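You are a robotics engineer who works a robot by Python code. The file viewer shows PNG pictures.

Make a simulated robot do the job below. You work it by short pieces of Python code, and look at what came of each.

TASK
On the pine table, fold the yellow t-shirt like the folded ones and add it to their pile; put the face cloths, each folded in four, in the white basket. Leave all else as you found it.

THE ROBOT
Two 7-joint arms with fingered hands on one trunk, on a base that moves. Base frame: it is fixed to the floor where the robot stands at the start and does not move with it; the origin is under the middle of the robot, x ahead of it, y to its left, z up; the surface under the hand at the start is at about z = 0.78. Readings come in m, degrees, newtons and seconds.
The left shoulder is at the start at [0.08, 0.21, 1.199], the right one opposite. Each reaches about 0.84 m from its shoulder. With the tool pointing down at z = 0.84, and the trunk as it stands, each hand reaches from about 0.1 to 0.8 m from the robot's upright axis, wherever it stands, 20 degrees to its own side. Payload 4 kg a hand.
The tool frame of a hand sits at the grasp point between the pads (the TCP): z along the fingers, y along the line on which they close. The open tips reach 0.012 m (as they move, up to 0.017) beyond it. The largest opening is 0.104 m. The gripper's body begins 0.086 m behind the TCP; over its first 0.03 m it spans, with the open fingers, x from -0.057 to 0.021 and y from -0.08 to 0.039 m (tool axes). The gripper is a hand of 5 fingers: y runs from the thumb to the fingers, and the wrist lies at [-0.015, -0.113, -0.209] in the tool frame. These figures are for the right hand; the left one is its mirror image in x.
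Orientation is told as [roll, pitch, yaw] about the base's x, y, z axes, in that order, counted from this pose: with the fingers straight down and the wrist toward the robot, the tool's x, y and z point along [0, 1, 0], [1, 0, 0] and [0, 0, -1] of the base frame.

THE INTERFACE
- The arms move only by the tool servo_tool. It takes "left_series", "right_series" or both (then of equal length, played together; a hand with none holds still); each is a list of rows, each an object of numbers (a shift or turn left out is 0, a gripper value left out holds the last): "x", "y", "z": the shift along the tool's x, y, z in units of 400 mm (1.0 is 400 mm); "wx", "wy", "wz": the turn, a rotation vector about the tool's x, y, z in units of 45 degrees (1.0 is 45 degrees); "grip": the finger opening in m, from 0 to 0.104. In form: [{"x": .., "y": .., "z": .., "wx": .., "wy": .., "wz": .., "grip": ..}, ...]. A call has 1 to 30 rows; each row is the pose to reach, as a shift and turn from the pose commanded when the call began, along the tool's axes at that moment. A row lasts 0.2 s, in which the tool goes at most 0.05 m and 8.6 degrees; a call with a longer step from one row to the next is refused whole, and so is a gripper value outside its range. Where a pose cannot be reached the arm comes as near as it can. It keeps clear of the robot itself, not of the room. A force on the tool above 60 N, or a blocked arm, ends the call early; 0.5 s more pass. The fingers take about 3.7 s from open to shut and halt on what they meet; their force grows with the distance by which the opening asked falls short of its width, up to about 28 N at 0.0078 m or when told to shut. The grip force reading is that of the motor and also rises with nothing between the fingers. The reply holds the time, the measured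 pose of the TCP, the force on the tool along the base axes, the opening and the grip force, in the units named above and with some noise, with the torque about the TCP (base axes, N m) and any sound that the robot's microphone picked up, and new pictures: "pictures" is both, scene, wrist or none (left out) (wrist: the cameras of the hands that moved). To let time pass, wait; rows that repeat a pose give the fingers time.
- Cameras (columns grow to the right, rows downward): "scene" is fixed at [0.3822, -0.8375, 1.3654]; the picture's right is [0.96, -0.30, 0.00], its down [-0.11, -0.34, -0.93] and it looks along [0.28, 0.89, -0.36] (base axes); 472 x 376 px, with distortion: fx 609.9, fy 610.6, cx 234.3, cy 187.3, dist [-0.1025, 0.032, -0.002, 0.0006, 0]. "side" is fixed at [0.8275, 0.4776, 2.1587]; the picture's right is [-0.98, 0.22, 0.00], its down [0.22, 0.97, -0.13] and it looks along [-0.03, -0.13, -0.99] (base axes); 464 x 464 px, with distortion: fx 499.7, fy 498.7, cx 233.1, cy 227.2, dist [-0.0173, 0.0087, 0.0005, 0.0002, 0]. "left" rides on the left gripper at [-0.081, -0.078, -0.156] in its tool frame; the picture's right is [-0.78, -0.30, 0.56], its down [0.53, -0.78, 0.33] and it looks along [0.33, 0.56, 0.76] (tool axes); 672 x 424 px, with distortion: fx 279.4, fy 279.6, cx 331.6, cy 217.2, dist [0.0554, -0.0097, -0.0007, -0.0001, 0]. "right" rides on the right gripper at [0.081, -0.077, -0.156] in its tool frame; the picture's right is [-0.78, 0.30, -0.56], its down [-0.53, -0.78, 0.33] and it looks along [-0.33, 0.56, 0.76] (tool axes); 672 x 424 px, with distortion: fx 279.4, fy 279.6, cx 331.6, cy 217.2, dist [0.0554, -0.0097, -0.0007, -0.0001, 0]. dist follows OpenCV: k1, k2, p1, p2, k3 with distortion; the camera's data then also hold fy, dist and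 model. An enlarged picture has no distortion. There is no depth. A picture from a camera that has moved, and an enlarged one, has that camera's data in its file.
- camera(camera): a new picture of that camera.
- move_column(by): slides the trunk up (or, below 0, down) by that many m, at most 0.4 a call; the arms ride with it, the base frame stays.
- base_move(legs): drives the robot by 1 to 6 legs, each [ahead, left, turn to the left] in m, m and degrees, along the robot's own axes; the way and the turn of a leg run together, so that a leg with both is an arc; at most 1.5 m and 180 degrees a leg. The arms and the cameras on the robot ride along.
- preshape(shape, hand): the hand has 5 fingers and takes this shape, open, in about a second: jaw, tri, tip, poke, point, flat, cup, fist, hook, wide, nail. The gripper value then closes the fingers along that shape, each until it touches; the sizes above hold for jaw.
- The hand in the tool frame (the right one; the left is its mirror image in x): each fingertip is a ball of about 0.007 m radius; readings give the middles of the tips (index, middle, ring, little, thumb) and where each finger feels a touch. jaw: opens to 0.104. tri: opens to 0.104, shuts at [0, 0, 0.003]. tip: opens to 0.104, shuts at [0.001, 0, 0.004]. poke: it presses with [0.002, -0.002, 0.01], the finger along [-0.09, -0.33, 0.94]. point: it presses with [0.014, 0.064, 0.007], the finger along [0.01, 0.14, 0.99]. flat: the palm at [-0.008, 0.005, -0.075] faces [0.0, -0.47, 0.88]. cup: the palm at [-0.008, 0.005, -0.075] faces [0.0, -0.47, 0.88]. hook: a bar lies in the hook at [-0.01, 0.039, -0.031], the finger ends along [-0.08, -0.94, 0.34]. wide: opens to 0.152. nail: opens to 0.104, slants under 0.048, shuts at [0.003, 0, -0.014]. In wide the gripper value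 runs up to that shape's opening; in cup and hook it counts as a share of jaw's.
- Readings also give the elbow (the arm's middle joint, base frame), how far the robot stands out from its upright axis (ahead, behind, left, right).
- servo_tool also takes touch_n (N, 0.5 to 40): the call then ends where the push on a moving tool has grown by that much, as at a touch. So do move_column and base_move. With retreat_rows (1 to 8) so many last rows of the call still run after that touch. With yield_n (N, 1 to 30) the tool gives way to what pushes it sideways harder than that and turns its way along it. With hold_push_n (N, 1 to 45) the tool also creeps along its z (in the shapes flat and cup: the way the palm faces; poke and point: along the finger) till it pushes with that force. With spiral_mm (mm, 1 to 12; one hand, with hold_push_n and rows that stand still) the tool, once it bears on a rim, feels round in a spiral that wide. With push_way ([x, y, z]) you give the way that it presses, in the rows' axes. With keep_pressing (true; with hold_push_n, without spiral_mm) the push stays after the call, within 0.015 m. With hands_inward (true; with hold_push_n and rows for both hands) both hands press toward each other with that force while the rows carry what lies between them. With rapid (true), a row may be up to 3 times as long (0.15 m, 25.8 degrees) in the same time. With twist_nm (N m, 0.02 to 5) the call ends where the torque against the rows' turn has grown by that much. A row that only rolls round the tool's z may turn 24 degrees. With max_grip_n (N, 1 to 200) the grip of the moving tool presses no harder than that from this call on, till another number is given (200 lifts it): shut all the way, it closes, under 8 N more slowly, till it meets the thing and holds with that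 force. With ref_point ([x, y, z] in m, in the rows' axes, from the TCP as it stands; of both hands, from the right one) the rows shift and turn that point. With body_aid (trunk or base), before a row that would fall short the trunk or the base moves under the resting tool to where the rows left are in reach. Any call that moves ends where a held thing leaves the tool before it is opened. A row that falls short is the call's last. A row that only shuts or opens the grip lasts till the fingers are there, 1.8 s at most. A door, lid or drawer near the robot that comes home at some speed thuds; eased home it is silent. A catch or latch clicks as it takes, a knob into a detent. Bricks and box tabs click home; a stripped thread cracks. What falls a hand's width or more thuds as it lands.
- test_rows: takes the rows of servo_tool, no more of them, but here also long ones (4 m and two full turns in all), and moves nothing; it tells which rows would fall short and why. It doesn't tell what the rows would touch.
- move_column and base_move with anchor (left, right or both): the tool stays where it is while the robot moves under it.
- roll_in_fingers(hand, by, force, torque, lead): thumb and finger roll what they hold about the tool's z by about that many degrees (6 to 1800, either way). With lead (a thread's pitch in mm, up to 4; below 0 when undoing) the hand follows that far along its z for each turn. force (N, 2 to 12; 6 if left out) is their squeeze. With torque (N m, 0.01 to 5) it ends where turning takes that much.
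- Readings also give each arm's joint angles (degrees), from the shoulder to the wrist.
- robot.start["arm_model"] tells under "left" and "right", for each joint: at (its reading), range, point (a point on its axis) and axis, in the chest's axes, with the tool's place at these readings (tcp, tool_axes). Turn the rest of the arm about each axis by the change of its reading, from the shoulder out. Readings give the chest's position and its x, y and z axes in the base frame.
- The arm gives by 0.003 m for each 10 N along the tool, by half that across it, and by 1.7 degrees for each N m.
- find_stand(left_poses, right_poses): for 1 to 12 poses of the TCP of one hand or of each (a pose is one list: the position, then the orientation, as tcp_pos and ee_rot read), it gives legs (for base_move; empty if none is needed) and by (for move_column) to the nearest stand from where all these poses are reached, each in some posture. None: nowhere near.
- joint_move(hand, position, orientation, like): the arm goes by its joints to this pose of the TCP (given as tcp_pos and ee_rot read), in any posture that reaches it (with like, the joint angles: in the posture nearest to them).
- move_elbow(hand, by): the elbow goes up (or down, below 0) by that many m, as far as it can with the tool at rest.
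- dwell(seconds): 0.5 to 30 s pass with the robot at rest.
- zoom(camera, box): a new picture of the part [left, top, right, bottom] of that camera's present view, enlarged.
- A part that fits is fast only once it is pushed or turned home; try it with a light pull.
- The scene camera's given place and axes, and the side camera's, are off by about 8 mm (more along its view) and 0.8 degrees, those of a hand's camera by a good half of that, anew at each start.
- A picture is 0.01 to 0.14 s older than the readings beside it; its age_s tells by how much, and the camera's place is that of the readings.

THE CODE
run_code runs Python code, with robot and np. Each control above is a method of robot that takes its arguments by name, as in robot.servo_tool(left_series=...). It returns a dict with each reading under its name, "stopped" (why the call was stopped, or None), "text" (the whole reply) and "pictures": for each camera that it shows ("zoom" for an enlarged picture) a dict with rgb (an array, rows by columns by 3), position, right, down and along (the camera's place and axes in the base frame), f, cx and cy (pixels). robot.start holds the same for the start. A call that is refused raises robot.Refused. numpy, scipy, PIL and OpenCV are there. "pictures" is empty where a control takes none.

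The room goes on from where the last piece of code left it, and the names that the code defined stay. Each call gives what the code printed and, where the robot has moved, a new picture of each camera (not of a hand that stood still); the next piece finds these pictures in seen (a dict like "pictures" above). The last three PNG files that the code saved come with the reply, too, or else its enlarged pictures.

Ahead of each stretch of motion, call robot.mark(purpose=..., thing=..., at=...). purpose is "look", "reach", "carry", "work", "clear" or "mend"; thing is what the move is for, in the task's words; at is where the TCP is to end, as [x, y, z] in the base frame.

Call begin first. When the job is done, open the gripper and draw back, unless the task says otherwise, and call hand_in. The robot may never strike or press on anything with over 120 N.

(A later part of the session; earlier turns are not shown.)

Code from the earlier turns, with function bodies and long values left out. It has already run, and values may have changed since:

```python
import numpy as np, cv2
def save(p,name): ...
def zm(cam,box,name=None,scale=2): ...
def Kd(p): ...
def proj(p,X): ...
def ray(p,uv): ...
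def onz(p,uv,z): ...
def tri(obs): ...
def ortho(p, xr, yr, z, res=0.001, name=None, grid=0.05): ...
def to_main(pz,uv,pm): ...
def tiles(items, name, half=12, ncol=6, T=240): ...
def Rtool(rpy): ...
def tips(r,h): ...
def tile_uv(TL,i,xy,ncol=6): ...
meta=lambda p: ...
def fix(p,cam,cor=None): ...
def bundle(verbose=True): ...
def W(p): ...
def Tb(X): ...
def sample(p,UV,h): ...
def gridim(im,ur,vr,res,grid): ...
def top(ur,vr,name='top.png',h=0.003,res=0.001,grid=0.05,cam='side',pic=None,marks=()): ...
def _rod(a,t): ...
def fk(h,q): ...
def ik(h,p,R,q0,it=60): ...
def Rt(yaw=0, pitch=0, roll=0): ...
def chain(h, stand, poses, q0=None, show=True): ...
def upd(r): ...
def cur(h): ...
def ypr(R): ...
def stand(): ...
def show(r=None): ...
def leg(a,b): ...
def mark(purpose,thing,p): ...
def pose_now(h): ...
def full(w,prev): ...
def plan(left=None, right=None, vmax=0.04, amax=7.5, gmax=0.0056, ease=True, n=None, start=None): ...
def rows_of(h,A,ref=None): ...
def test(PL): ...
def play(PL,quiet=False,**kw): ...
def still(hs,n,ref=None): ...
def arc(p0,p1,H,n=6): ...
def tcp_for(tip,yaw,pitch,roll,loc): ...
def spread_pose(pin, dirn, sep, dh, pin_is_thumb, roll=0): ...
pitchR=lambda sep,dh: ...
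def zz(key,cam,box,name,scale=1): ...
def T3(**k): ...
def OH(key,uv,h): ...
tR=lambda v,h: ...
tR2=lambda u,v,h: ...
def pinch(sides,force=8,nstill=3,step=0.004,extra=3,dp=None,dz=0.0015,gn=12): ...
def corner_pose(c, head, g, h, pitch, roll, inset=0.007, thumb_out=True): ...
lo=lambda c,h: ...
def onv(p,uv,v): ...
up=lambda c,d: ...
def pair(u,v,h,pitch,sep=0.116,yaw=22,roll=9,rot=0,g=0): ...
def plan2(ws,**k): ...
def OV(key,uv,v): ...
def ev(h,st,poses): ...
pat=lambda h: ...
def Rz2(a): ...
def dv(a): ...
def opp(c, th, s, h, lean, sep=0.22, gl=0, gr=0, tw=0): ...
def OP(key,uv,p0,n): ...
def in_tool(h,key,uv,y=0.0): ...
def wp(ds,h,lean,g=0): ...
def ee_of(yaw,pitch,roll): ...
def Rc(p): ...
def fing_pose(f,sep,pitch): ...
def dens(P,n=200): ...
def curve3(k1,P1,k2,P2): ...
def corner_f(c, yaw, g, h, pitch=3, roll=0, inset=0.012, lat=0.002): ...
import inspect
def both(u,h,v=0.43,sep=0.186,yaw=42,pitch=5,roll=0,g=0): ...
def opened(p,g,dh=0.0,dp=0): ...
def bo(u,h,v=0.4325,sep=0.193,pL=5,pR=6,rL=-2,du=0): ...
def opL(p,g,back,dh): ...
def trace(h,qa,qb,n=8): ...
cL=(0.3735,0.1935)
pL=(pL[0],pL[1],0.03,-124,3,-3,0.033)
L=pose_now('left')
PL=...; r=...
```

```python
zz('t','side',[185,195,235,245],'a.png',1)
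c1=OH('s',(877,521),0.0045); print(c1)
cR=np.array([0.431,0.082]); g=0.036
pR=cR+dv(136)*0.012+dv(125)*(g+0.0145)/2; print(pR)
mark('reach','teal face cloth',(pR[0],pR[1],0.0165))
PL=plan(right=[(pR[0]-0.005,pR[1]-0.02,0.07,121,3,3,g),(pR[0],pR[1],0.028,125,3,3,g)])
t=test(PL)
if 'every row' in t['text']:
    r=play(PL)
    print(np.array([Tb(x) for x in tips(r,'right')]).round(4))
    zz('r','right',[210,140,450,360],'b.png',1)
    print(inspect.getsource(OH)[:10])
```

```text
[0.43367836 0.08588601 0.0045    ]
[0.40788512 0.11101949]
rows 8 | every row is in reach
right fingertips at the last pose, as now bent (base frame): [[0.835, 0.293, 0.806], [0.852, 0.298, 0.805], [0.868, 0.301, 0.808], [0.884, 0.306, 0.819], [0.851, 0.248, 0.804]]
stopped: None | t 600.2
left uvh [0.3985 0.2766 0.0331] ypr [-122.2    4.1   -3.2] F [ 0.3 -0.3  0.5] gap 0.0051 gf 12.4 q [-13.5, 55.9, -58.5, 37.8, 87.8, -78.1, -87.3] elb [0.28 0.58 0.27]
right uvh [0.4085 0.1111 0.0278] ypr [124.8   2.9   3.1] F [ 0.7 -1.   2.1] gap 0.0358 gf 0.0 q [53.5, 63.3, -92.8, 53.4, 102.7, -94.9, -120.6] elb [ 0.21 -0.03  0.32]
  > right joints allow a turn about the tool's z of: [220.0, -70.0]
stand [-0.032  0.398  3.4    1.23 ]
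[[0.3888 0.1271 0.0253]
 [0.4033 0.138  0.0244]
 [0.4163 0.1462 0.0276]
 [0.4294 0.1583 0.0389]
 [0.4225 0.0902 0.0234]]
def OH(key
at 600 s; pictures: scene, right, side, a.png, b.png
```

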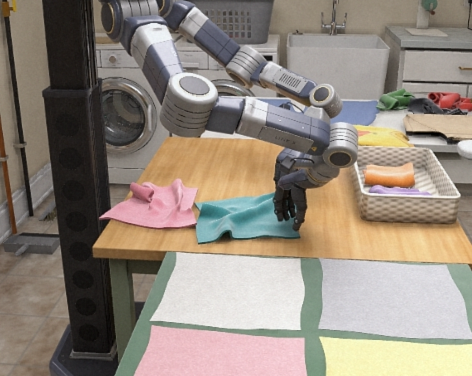

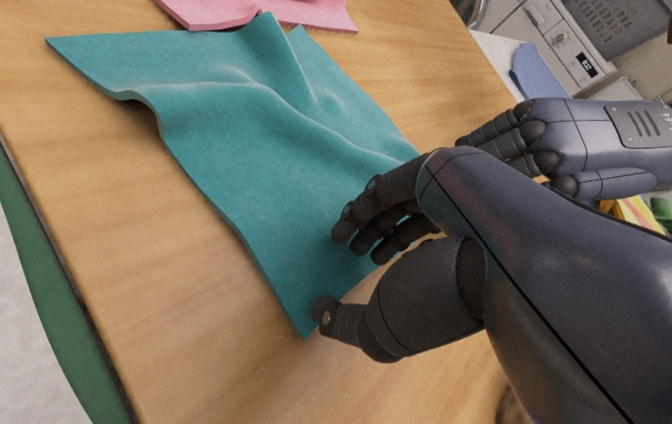

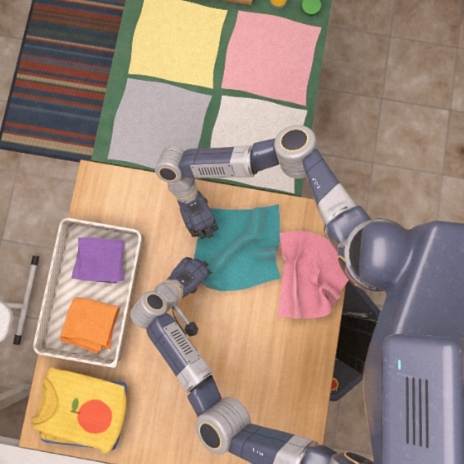

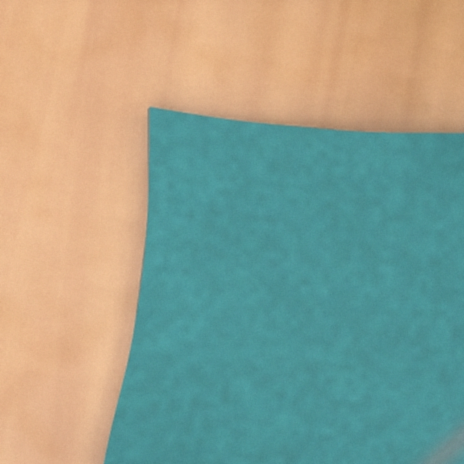

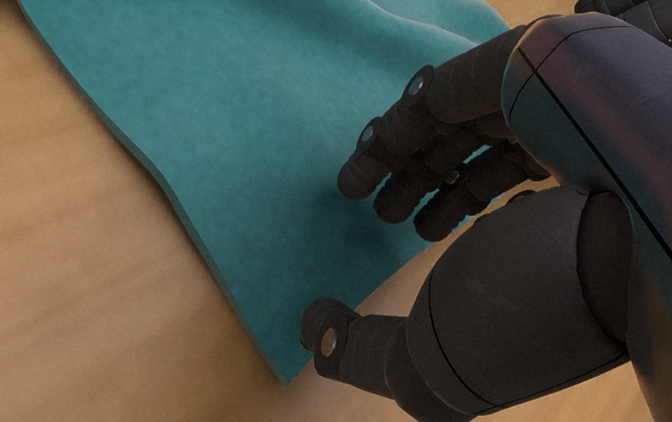

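```python
p=pose_now('right'); p[:3]=(0.4085,0.1113,0.0165)
r=play(plan(right=[tuple(p)],n=2,ease=False),quiet=True)
r=pinch({'right':1},force=8,dp={'right':2})
zz('r0','right',[230,140,450,340],'a.png',1)
if r['right_finger_gap']>0.005 and not r['stopped']:
    mark('carry','teal face cloth',(0.48,0.521,0.27))
    r=upd(robot.move_column(by=0.07)); show(r)
    def rev(u,h,v=0.43,sep=0.182,yaw=125,pitch=4,roll=0,g=0): return ((u,v+sep/2,h,-yaw,pitch,-roll,g),(u,v-sep/2,h,yaw,pitch,roll,g))
    PL=plan2([rev(0.385,0.19,v=0.225,sep=0.168),rev(0.39,0.275,v=0.30,sep=0.176),rev(0.45,0.28,v=0.40,sep=0.18),rev(0.485,0.265,sep=0.181)],vmax=0.03)
    t=test(PL)
    zz('l0','left',[222,140,442,340],'b.png',1)
```

```text
stopped: None | t 604.4
left uvh [0.3982 0.2767 0.0333] ypr [-122.2    4.    -3.2] F [ 0.3 -0.3  0.5] gap 0.0051 gf 12.4 q [-13.7, 56.0, -58.5, 37.5, 87.8, -78.1, -87.5] elb [0.28 0.58 0.27]
right uvh [0.3995 0.1241 0.0125] ypr [124.8   5.    2.9] F [ 1.2 -1.9  9.7] gap 0.012 gf 12.1 q [52.9, 60.5, -92.4, 52.3, 102.2, -94.5, -121.6] elb [ 0.21 -0.02  0.3 ]
  > left_mean force: [0.24, -0.42, 0.44]
  > right_mean force: [0.96, -2.58, 8.72]
  > right joints allow a turn about the tool's z of: [220.0, -70.0]
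stand [-0.032  0.398  3.4    1.23 ]
stopped: None | t 605.9
left uvh [0.3983 0.2761 0.1022] ypr [-122.2    4.1   -3.2] F [ 1.2  0.3 -0.6] gap 0.0051 gf 11.5 q [-13.4, 56.1, -59.3, 37.9, 88.5, -77.8, -87.2] elb [0.28 0.58 0.34]
right uvh [0.3992 0.1243 0.0787] ypr [124.8   4.9   3. ] F [2.7 0.6 1.9] gap 0.0054 gf 11.5 q [53.0, 60.4, -92.8, 52.4, 102.1, -94.1, -121.5] elb [ 0.21 -0.02  0.37]
stand [-0.032  0.398  3.4    1.299]
rows 16 | every row is in reach
left fingertips at the last pose, as now bent (base frame): [[1.06, 0.622, 1.043], [1.072, 0.609, 1.044], [1.083, 0.597, 1.047], [1.091, 0.583, 1.059], [1.075, 0.627, 1.045]]
right fingertips at the last pose, as now bent (base frame): [[0.995, 0.465, 1.043], [1.012, 0.467, 1.043], [1.029, 0.465, 1.046], [1.044, 0.47, 1.059], [1.003, 0.448, 1.044]]
at 606 s; pictures: scene, right, left, side, a.png, b.png
```

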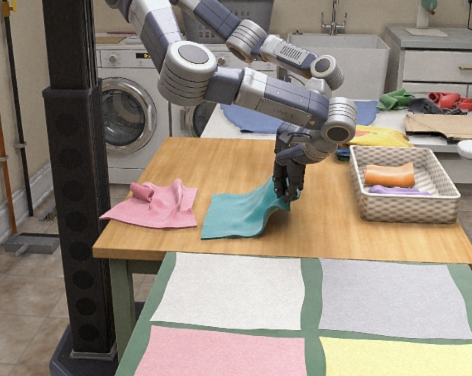

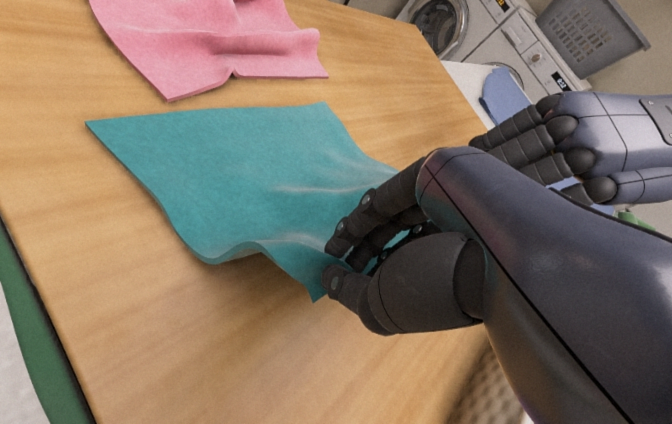

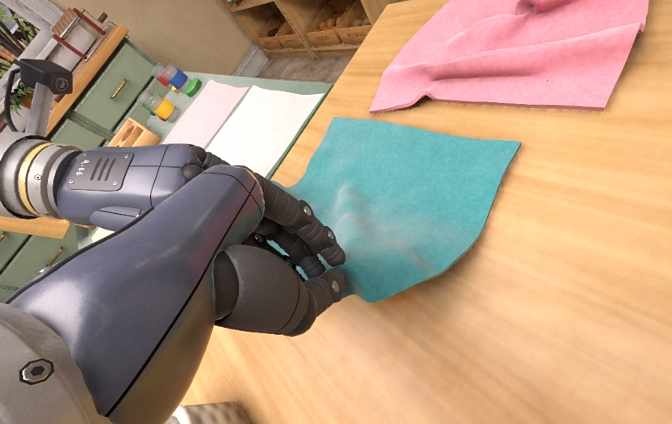

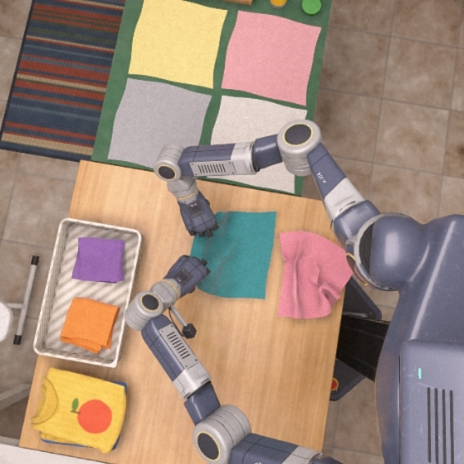

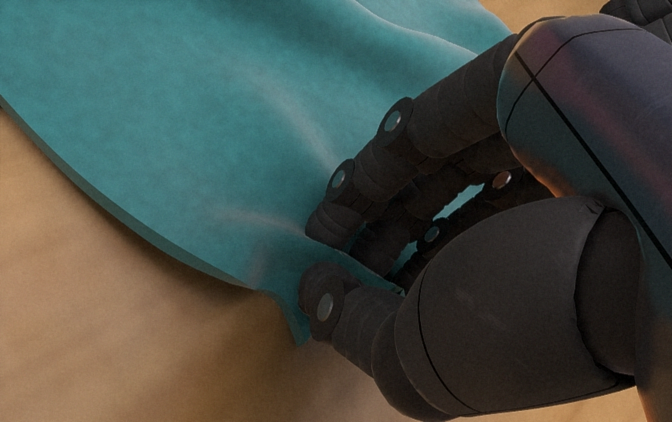

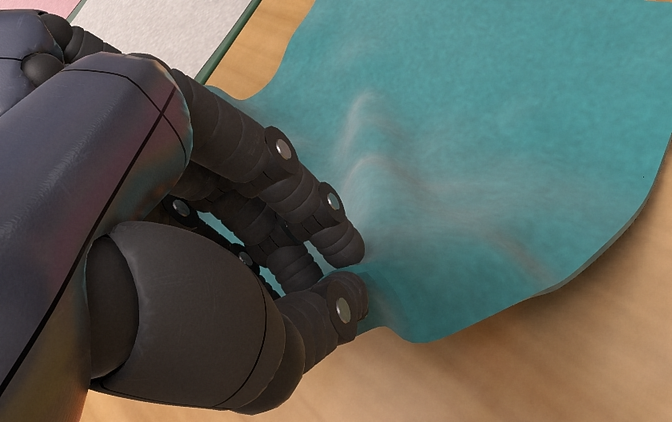

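```python
r=play(PL,max_grip_n=12)
zz('l','left',[150,20,620,424],'a.png',1)
zz('r','right',[50,20,520,424],'b.png',1)
zz('s','scene',[260,50,400,200],'c.png',2)
```

```text
stopped: None | t 609.6
left uvh [0.4837 0.5218 0.267 ] ypr [-124.7    4.     0.3] F [ 1.1 -1.5  0.1] gap 0.0034 gf 12.5 q [18.0, 70.9, -57.8, 48.0, 95.3, -107.1, -96.8] elb [0.29 0.73 0.41]
right uvh [0.4837 0.3413 0.2674] ypr [1.252e+02 4.300e+00 1.000e-01] F [1.1 1.4 3.7] gap 0.0051 gf 11.2 q [24.2, 77.6, -78.3, 55.1, 114.4, -93.4, -90.6] elb [0.32 0.07 0.45]
  > left joints allow a turn about the tool's z of: [70.0, -260.0]
  > right joints allow a turn about the tool's z of: [250.0, -80.0]
stand [-0.032  0.398  3.4    1.3  ]
at 610 s; pictures: scene, right, left, side, a.png, b.png, c.png
```

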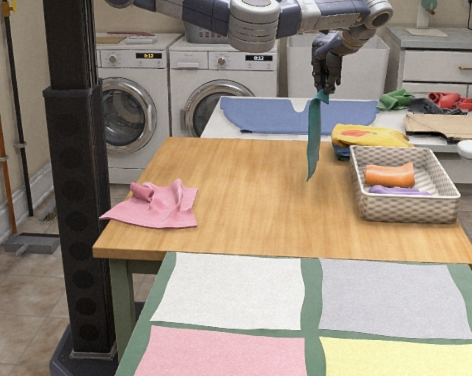

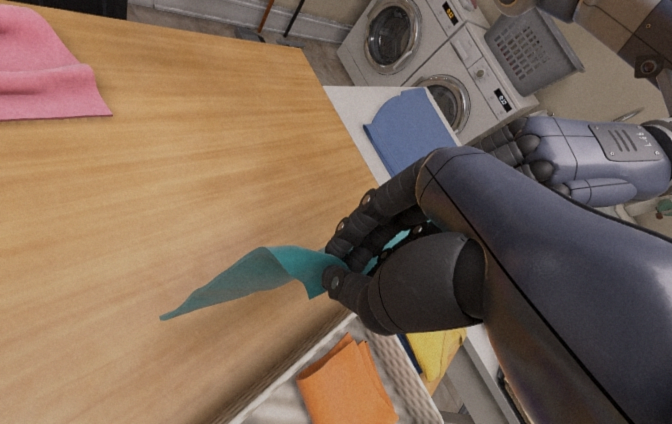

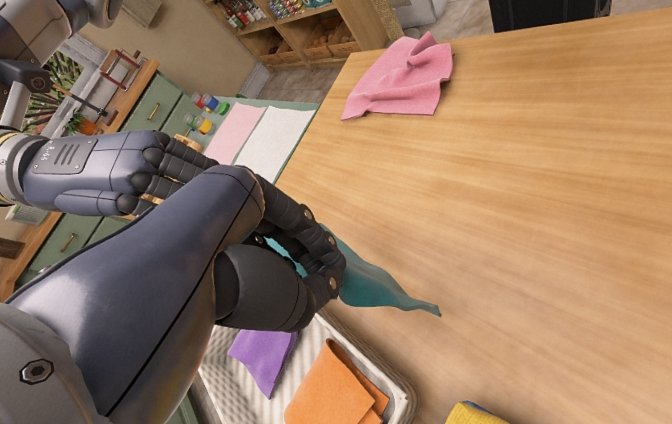

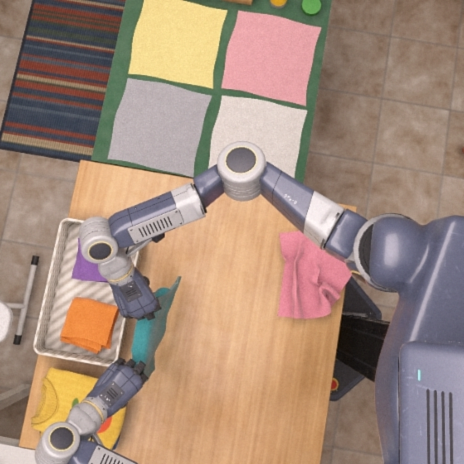

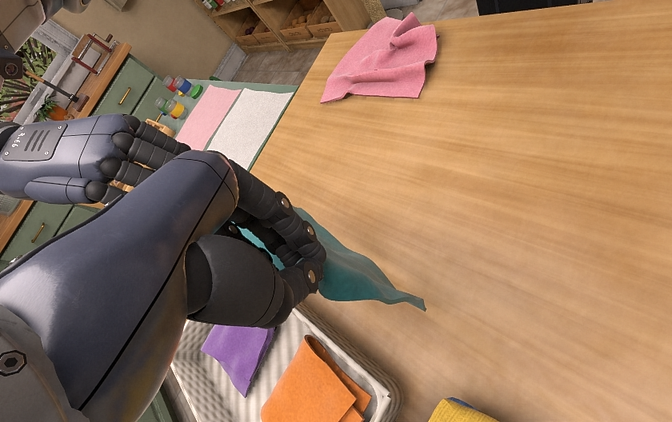

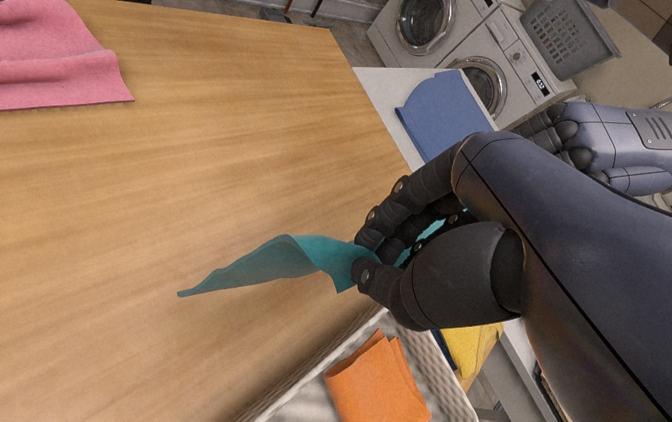

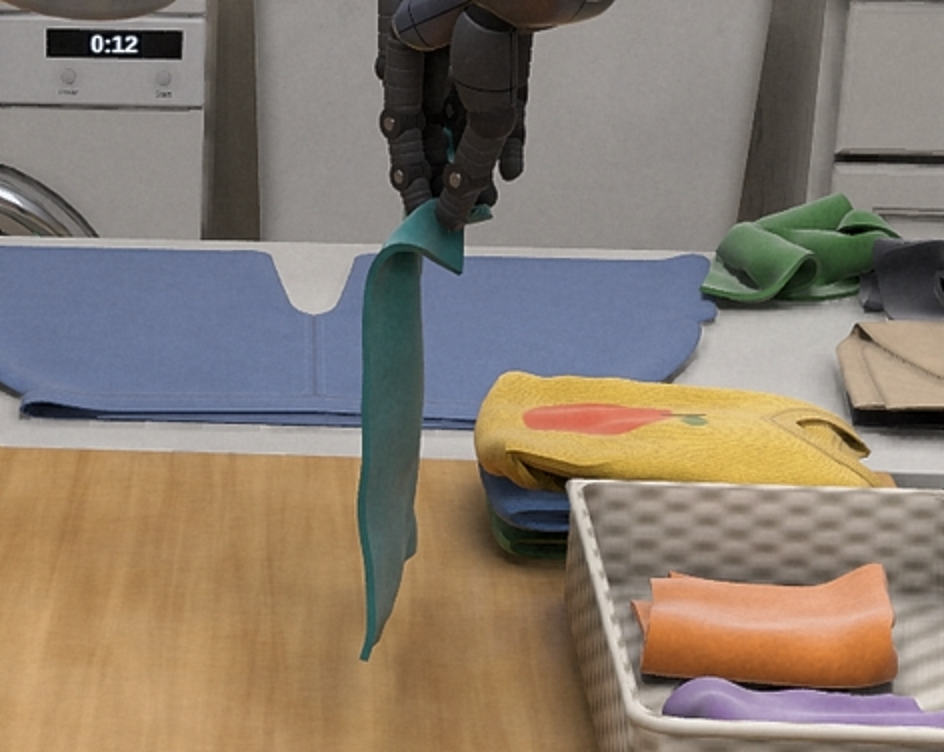

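```python
br=T3(r=(178,294),s=(365,659)); H=0.267-br[2]; print('hang',H)
if 0.195<H<0.24:
    mark('work','teal face cloth',(0.35,0.521,H-0.085))
    PL=plan2([rev(0.503,H+0.022,sep=0.18),rev(0.48,H-0.009,sep=0.18),rev(0.415,H-0.043,sep=0.18),rev(0.35,H-0.085,sep=0.18)],vmax=0.022)
    t=test(PL)
    if 'every row' in t['text']:
        r=play(PL,max_grip_n=12)
        top((0.28,0.56),(0.25,0.61),'a.png',res=0.0004,grid=0.02,cam='side')
        zz('l','left',[260,180,420,340],'b.png',1)
        zz('s','scene',[240,100,360,210],'c.png',2)
```

```text
[0.4433 0.2834 0.0586] [np.float64(0.0117), np.float64(0.0117)]
hang 0.20844980470253027
rows 13 | every row is in reach
left fingertips at the last pose, as now bent (base frame): [[0.94, 0.674, 0.9], [0.945, 0.656, 0.899], [0.96, 0.648, 0.903], [0.967, 0.635, 0.915], [0.95, 0.673, 0.902]]
right fingertips at the last pose, as now bent (base frame): [[0.873, 0.514, 0.898], [0.889, 0.516, 0.898], [0.905, 0.515, 0.901], [0.921, 0.518, 0.914], [0.881, 0.498, 0.899]]
stopped: None | t 613.8
left uvh [0.3502 0.5209 0.1231] ypr [-1.252e+02  3.900e+00 -1.000e-01] F [ 0.4 -1.5  0.9] gap 0.0034 gf 11.7 q [38.8, 43.0, -71.7, 77.1, 81.0, -98.1, -95.4] elb [0.17 0.76 0.3 ]
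right uvh [0.3516 0.3397 0.1215] ypr [ 1.25e+02  3.60e+00 -1.00e-01] F [1.9 2.4 1.3] gap 0.005 gf 11.9 q [42.3, 57.7, -95.7, 81.9, 99.5, -75.0, -86.9] elb [0.24 0.01 0.36]
  > left joints allow a turn about the tool's z of: [110.0, -70.0]
  > right joints allow a turn about the tool's z of: [240.0, -120.0]
stand [-0.032  0.398  3.4    1.3  ]
at 614 s; pictures: scene, right, left, side, a.png, b.png, c.png
```

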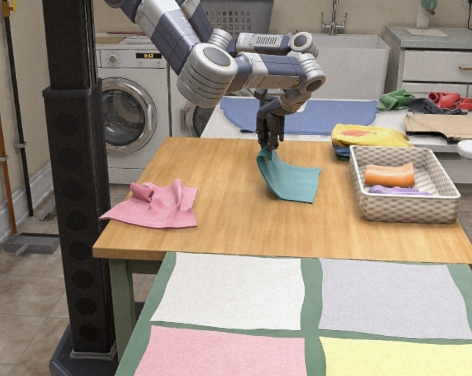

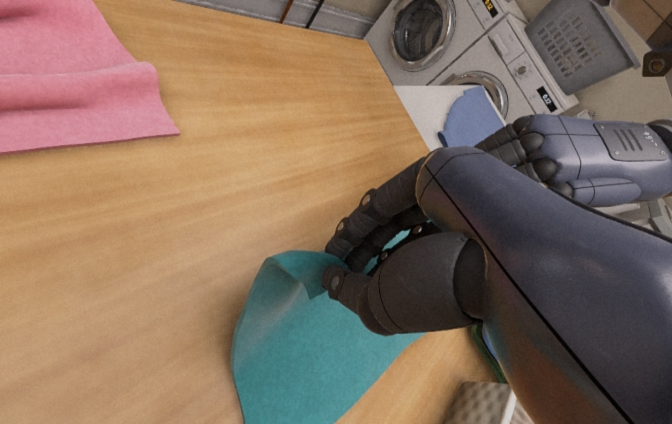

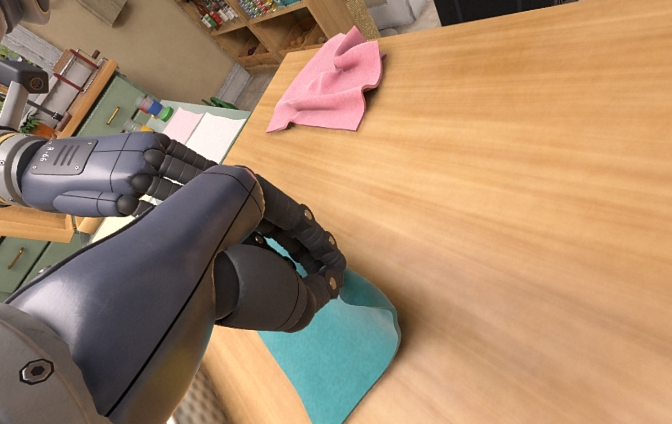

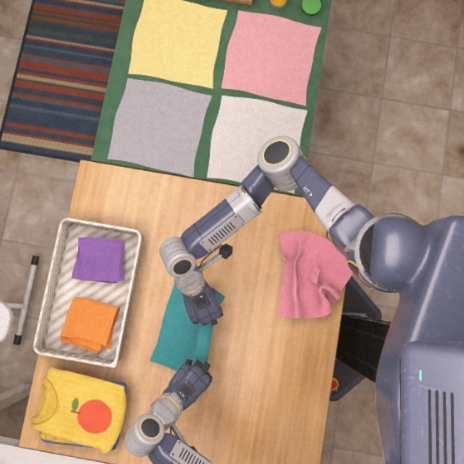

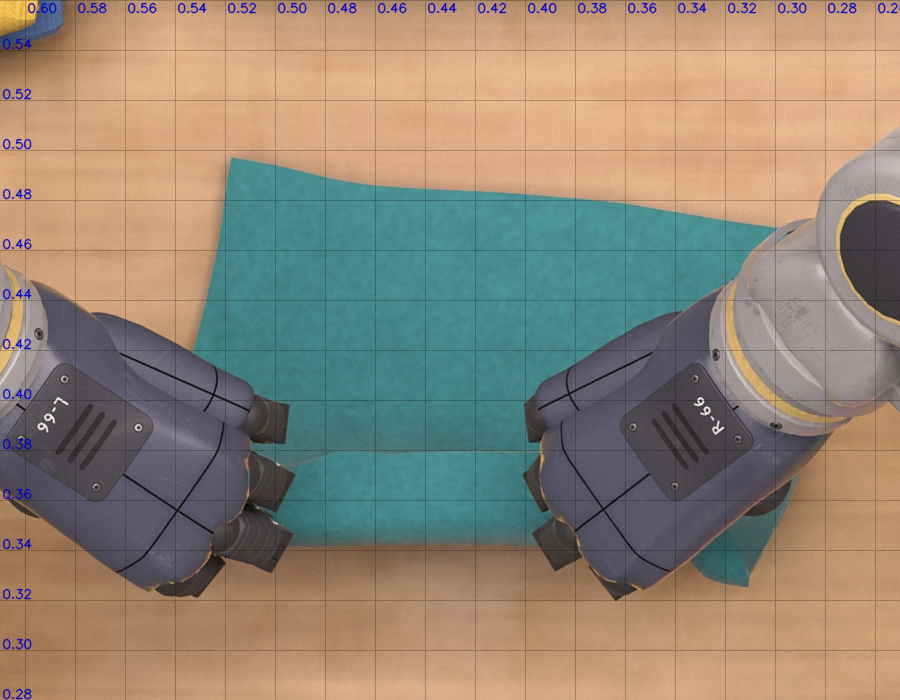

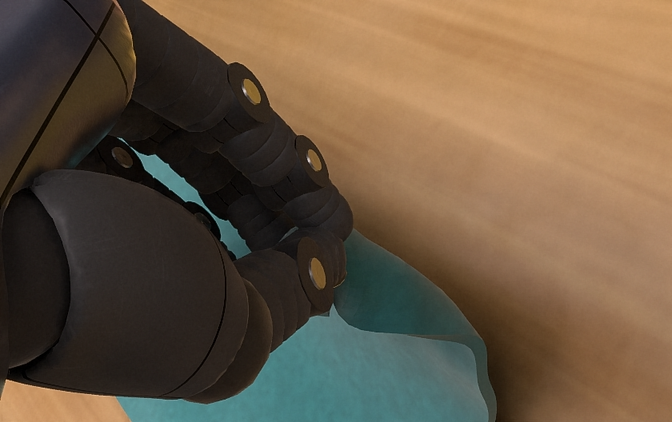

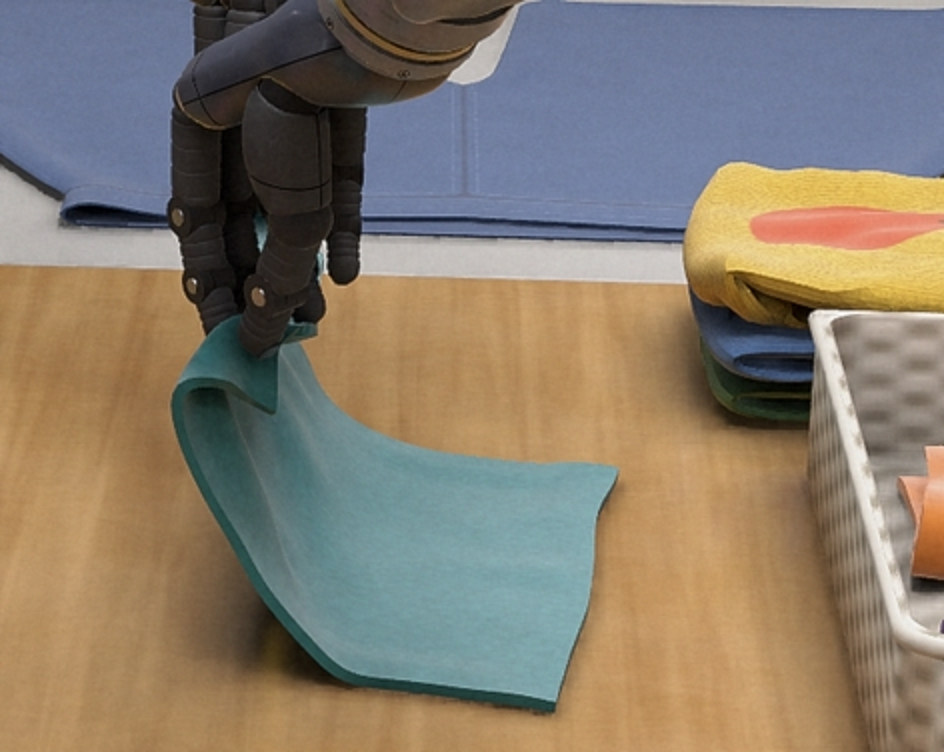

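```python
cR=OH('s',(555,702),0.0045); cL=OH('s',(618,467),0.0045); print(cR,cL)
mark('work','teal face cloth',(0.475,0.493,0.026))
PL=plan2([((0.40,0.509,0.122,-127,4,0,0),(0.378,0.33,0.108,123,4,0,0)),
          ((0.45,0.498,0.078,-130,6,0,0),(0.414,0.321,0.072,120,6,0,0)),
          ((0.472,0.4935,0.04,-131,7,0,0),(0.432,0.317,0.04,119,7,0,0)),
          ((0.474,0.493,0.026,-131,7,0,0),(0.434,0.3165,0.026,119,7,0,0))],vmax=0.022)
t=test(PL)
if 'every row' in t['text']:
    r=play(PL,max_grip_n=12)
    top((0.32,0.53),(0.25,0.55),'a.png',res=0.0003,grid=0.02,cam='side',h=0.012)
    zz('l','left',[222,170,492,424],'b.png',1)
    zz('s','scene',[250,130,350,215],'c.png',2)
```

```text
[0.46487575 0.27552845 0.0045    ] [0.49732027 0.52647496 0.0045    ]
rows 11 | left hand would fall short: row 9, 10, 11 (row 9: joint 4 at its end (1 is at the shoulder); short by 0.007 m and 0.0 degrees; the last pose is in reach with the trunk moved by -0.05 m; with body_aid the robot looks for a place from which the rows are in reach)
left fingertips at the last pose, as now bent (base frame): [[1.044, 0.602, 0.804], [1.047, 0.584, 0.802], [1.062, 0.574, 0.806], [1.068, 0.561, 0.818], [1.055, 0.601, 0.805]]
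right fingertips at the last pose, as now bent (base frame): [[0.941, 0.462, 0.803], [0.957, 0.462, 0.803], [0.974, 0.458, 0.806], [0.99, 0.46, 0.819], [0.947, 0.445, 0.803]]
at 614 s; pictures: scene, side
```

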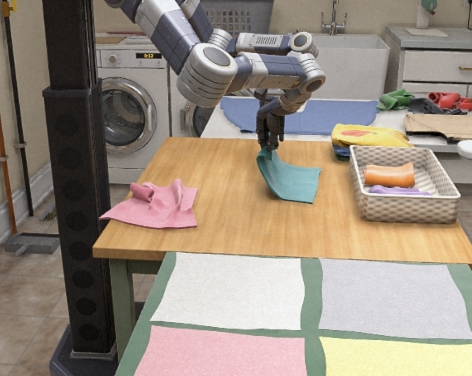

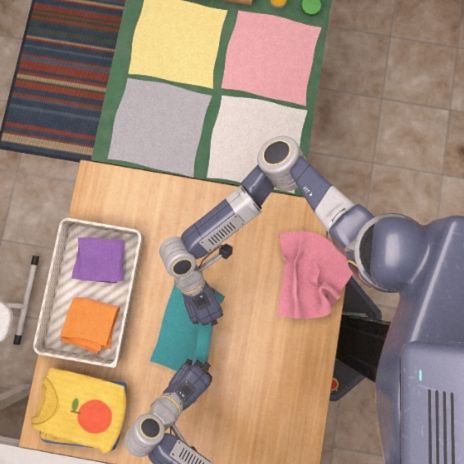

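```python
PL=plan2([((0.40,0.509,0.122,-126,4,3,0),(0.378,0.33,0.108,123,4,-2,0)),
          ((0.45,0.498,0.078,-127,4,8,0),(0.414,0.321,0.072,120,5,-4,0)),
          ((0.472,0.4935,0.04,-127,4,12,0),(0.432,0.317,0.04,119,6,-5,0)),
          ((0.474,0.493,0.026,-127,4,13,0),(0.434,0.3165,0.026,119,6,-5,0))],vmax=0.022)
t=test(PL)
if 'every row' in t['text']:
    r=play(PL,max_grip_n=12)
    top((0.32,0.53),(0.25,0.55),'a.png',res=0.0003,grid=0.02,cam='side',h=0.012)
    zz('l','left',[222,170,492,424],'b.png',1)
    zz('s','scene',[250,130,350,215],'c.png',2)
```

```text
rows 11 | every row is in reach
left fingertips at the last pose, as now bent (base frame): [[1.044, 0.601, 0.802], [1.049, 0.583, 0.804], [1.063, 0.576, 0.812], [1.069, 0.565, 0.827], [1.055, 0.601, 0.805]]
right fingertips at the last pose, as now bent (base frame): [[0.942, 0.462, 0.803], [0.958, 0.462, 0.804], [0.974, 0.458, 0.808], [0.989, 0.459, 0.822], [0.947, 0.445, 0.803]]
stopped: None | t 617.1
left uvh [0.4734 0.4933 0.0262] ypr [-126.9    3.9   12.7] F [ 1.9 -1.6  2.6] gap 0.0034 gf 11.8 q [12.6, 50.5, -60.0, 30.3, 88.0, -81.0, -130.2] elb [0.25 0.69 0.32]
right uvh [0.4343 0.3144 0.0262] ypr [118.9   6.1  -5.2] F [2.7 2.7 1.1] gap 0.005 gf 12.1 q [33.6, 50.8, -88.0, 50.4, 103.1, -71.6, -111.3] elb [0.25 0.06 0.33]
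  > left joints allow a turn about the tool's z of: [50.0, -290.0]
  > right joints allow a turn about the tool's z of: [190.0, -80.0]
stand [-0.032  0.398  3.4    1.299]
at 617 s; pictures: scene, right, left, side, a.png, b.png, c.png
```

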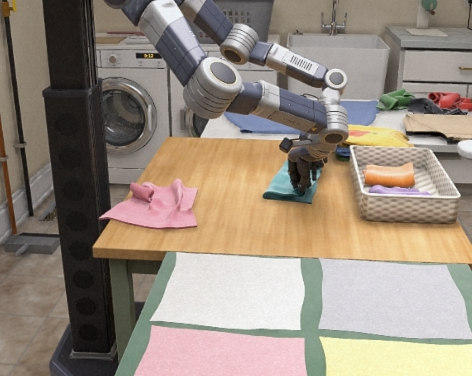

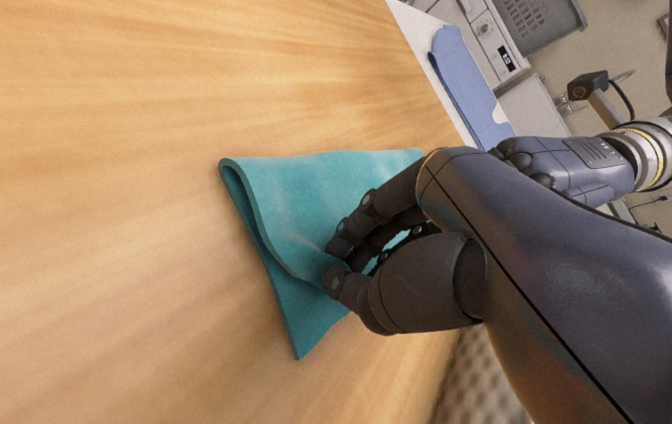

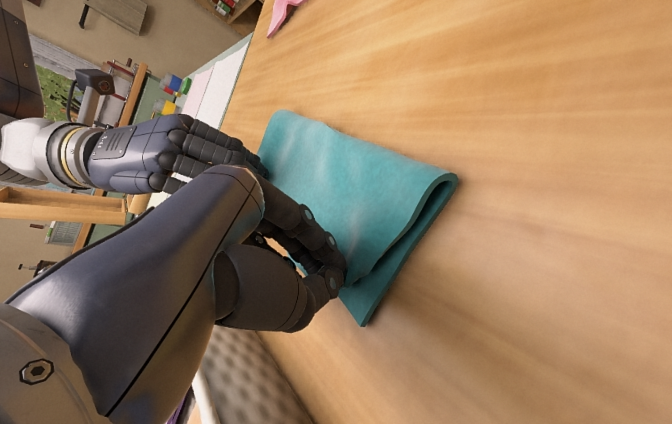

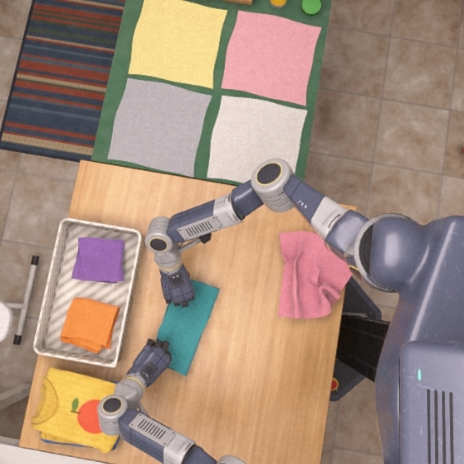

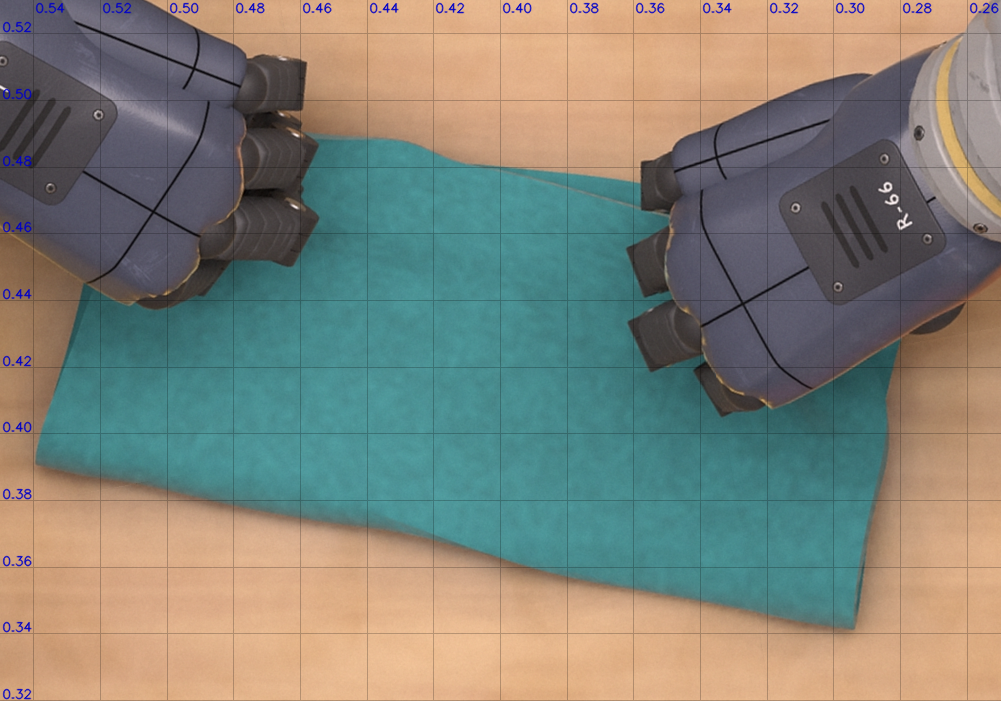

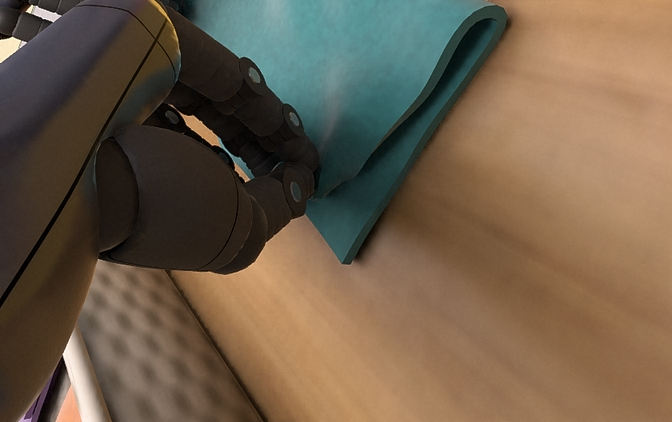

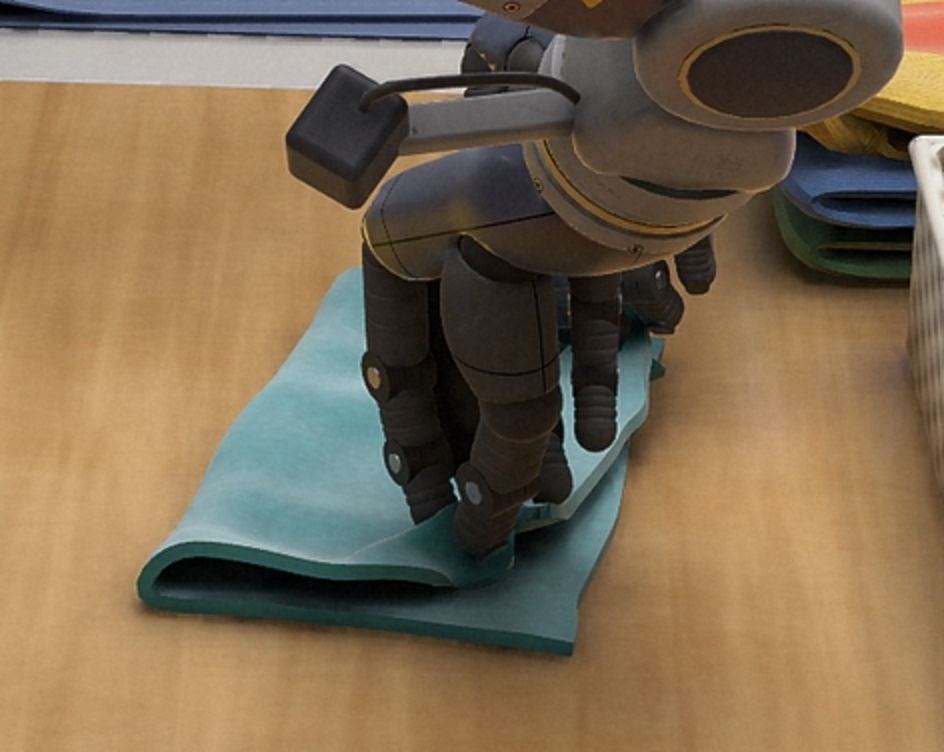

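```python
L=pose_now('left'); Rr=pose_now('right'); e=dv(-9)
def sh(p,d,h,dy=0):
    q=p.copy(); q[:2]+=e*d; q[1]+=dy; q[2]=h; return q
L1=sh(L,-0.011,0.028,0.001); R1=sh(Rr,0.014,0.031,0.0)
A={'left':[sh(L,-0.003,0.032),sh(L,-0.009,0.031),L1],'right':[sh(Rr,0.002,0.036),sh(Rr,0.011,0.037),R1]}
for h,p in(('left',L1),('right',R1)):
    A[h]=np.array(A[h]+[opened(p,0.008),opened(p,0.014,0.0,-1),opened(p,0.02,0.001,-2),opened(p,0.026,0.003,-3),opened(p,0.031,0.006,-4),opened(p,0.036,0.014,-4)])
mark('clear','teal face cloth',(0.42,0.64,0.14))
B=plan2([((0.465,0.53,0.085,-115,4,6,0.036),(0.44,0.325,0.08,108,3,-2,0.046)),((0.41,0.65,0.14,-80,5,-10,0.036),(0.425,0.40,0.085,82,3,2,0.066))],start={h:A[h][-1] for h in A})
PL={h:np.vstack([A[h],B[h]]) for h in A}
t=test(PL)
if 'every row' in t['text']:
    r=play(PL)
    top((0.32,0.53),(0.25,0.55),'a.png',res=0.0003,grid=0.02,cam='side',h=0.009)
    top((0.32,0.53),(0.25,0.55),'b.png',res=0.0003,grid=0.02,cam='left',h=0.009)
    zz('s','scene',[250,130,350,215],'c.png',2)
```

```text
rows 18 | every row is in reach
left fingertips at the last pose, as now bent (base frame): [[1.046, 0.766, 0.918], [1.061, 0.756, 0.913], [1.078, 0.76, 0.915], [1.094, 0.756, 0.924], [1.053, 0.771, 0.918]]
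right fingertips at the last pose, as now bent (base frame): [[0.974, 0.546, 0.861], [0.986, 0.536, 0.861], [0.998, 0.524, 0.864], [1.012, 0.516, 0.875], [0.968, 0.528, 0.862]]
stopped: None | t 621.5
left uvh [0.4099 0.6508 0.1389] ypr [-80.    5.4  -9.6] F [ 0.5 -0.6  0.8] gap 0.0368 gf 0.0 q [53.3, 45.5, -61.7, 67.8, 82.3, -93.9, -76.3] elb [0.13 0.79 0.3 ]
right uvh [0.4245 0.4002 0.085 ] ypr [81.8  2.8  2.1] F [2.4 2.1 2.1] gap 0.067 gf 0.1 q [37.1, 53.6, -96.6, 77.4, 85.0, -47.0, -46.3] elb [0.25 0.04 0.34]
  > left joints allow a turn about the tool's z of: [100.0, -150.0]
  > right joints allow a turn about the tool's z of: [210.0, -130.0]
stand [-0.032  0.398  3.4    1.3  ]
at 621 s; pictures: scene, right, left, side, a.png, b.png, c.png
```

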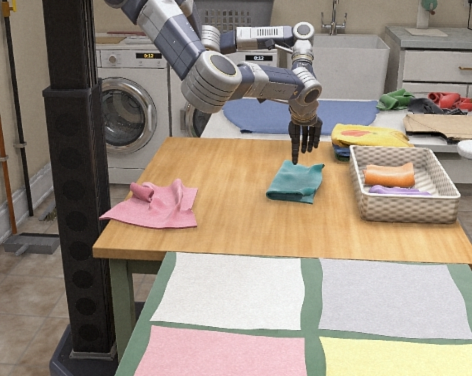

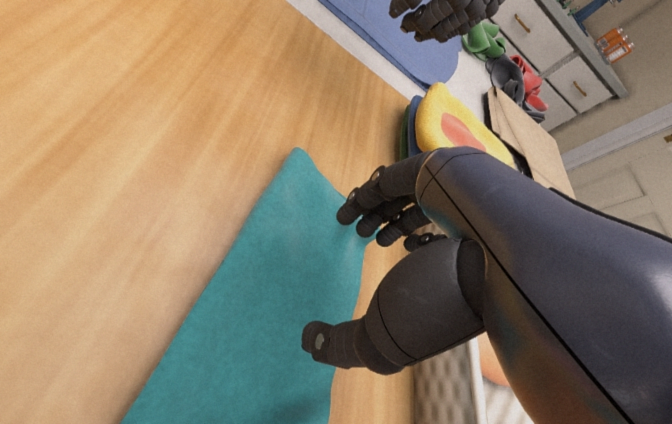

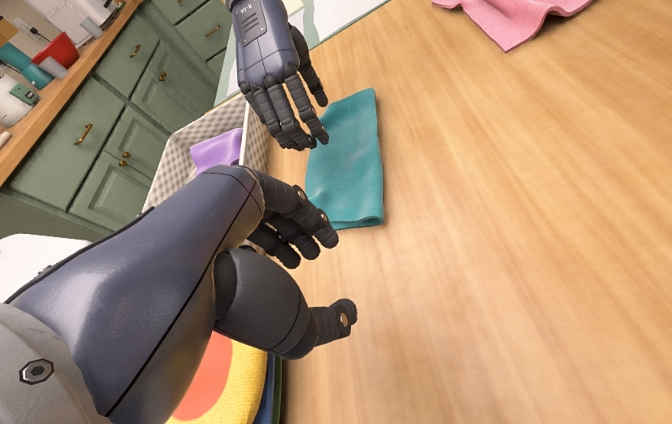

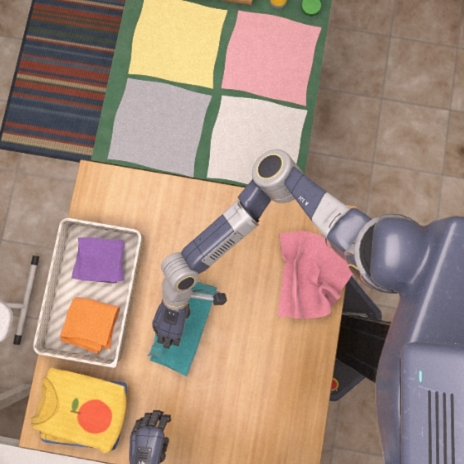

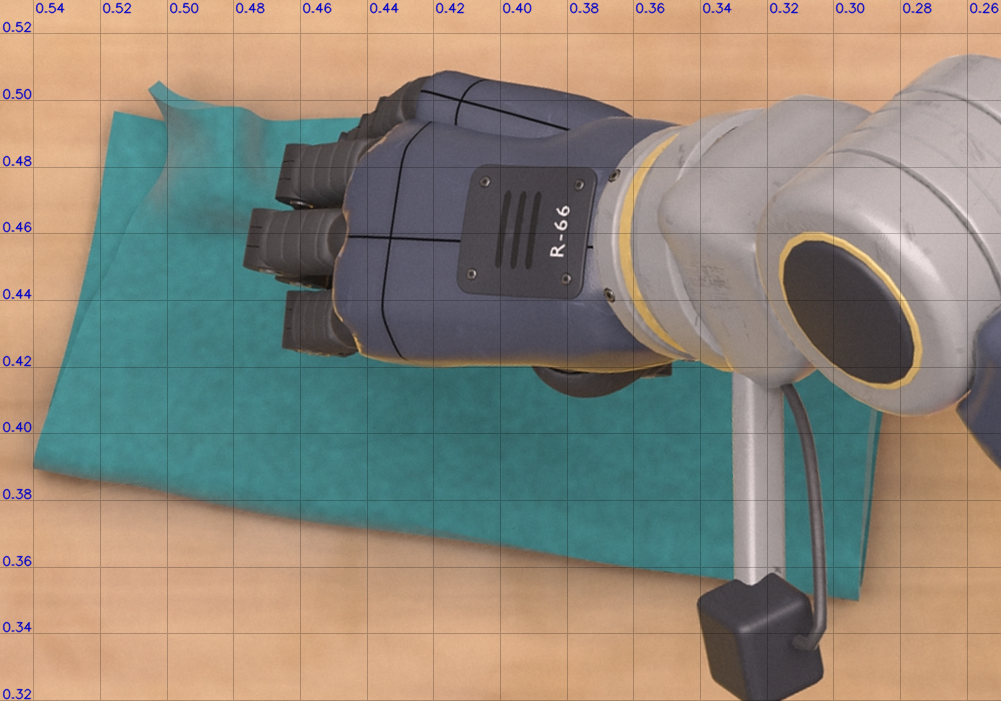

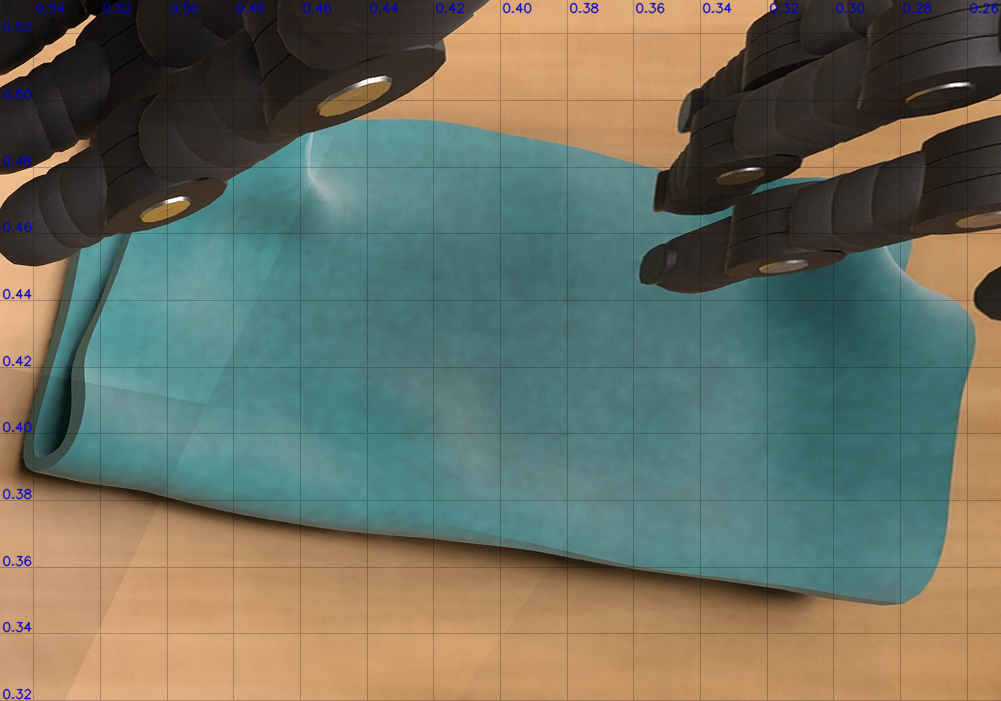

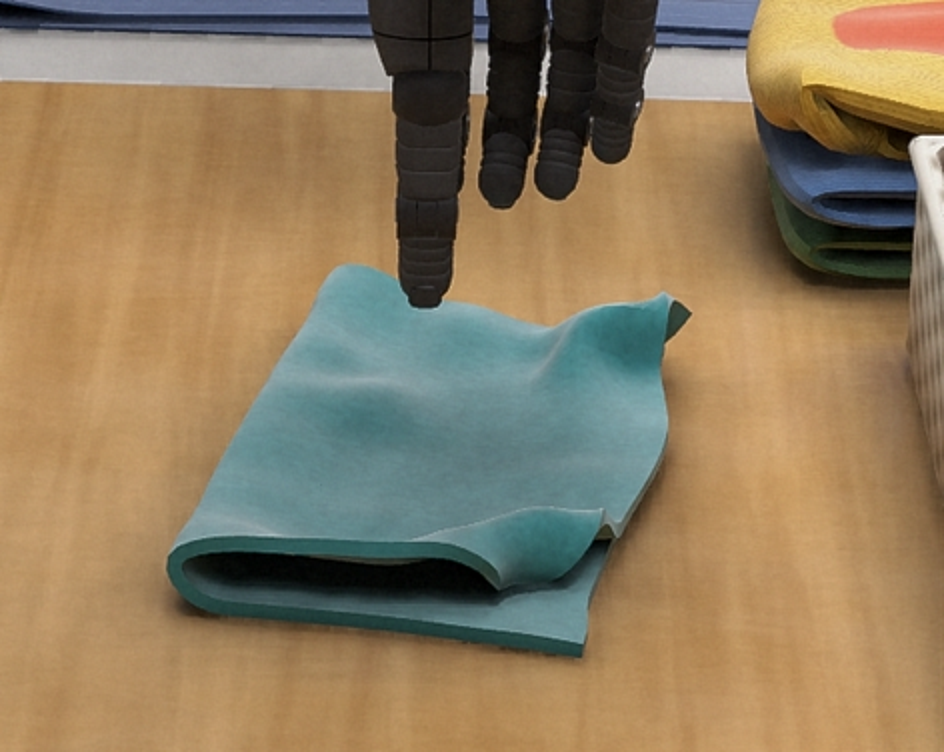

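```python
mark('reach','teal face cloth',(0.4255,0.416,0.02))
PL=plan(right=[(0.4255,0.415,0.05,82,3,2,0.068),(0.4255,0.416,0.024,82,3,2,0.068)],vmax=0.03)
t=test(PL)
if 'every row' in t['text']:
    r=play(PL,quiet=True)
    r=pinch({'right':0},force=8,dp={'right':3},step=0.005,gn=10)
    zz('l','left',[240,60,420,250],'a.png',1)
    zz('r','right',[190,140,450,380],'b.png',1)
    zz('s','scene',[250,125,350,215],'c.png',2)
```

```text
rows 5 | every row is in reach
right fingertips at the last pose, as now bent (base frame): [[0.994, 0.585, 0.802], [1.008, 0.577, 0.801], [1.023, 0.568, 0.805], [1.037, 0.56, 0.816], [0.958, 0.512, 0.798]]
stopped: None | t 627.2
left uvh [0.4091 0.6512 0.1393] ypr [-80.    5.3 -10.1] F [ 0.9 -1.   1.5] gap 0.0368 gf 0.0 q [53.4, 46.3, -63.0, 67.4, 83.5, -93.5, -76.1] elb [0.13 0.8  0.31]
right uvh [0.4256 0.4168 0.0172] ypr [82.   6.1  2. ] F [2.9 0.4 7.9] gap 0.0194 gf 10.1 q [32.4, 44.6, -93.7, 63.9, 90.1, -41.6, -62.3] elb [0.23 0.07 0.31]
  > left_mean force: [1.01, -0.82, 1.73]
  > right_mean force: [2.37, -0.84, 7.43]
  > right joints allow a turn about the tool's z of: [210.0, -80.0]
stand [-0.031  0.398  3.4    1.3  ]
at 627 s; pictures: scene, right, side, a.png, b.png, c.png
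```

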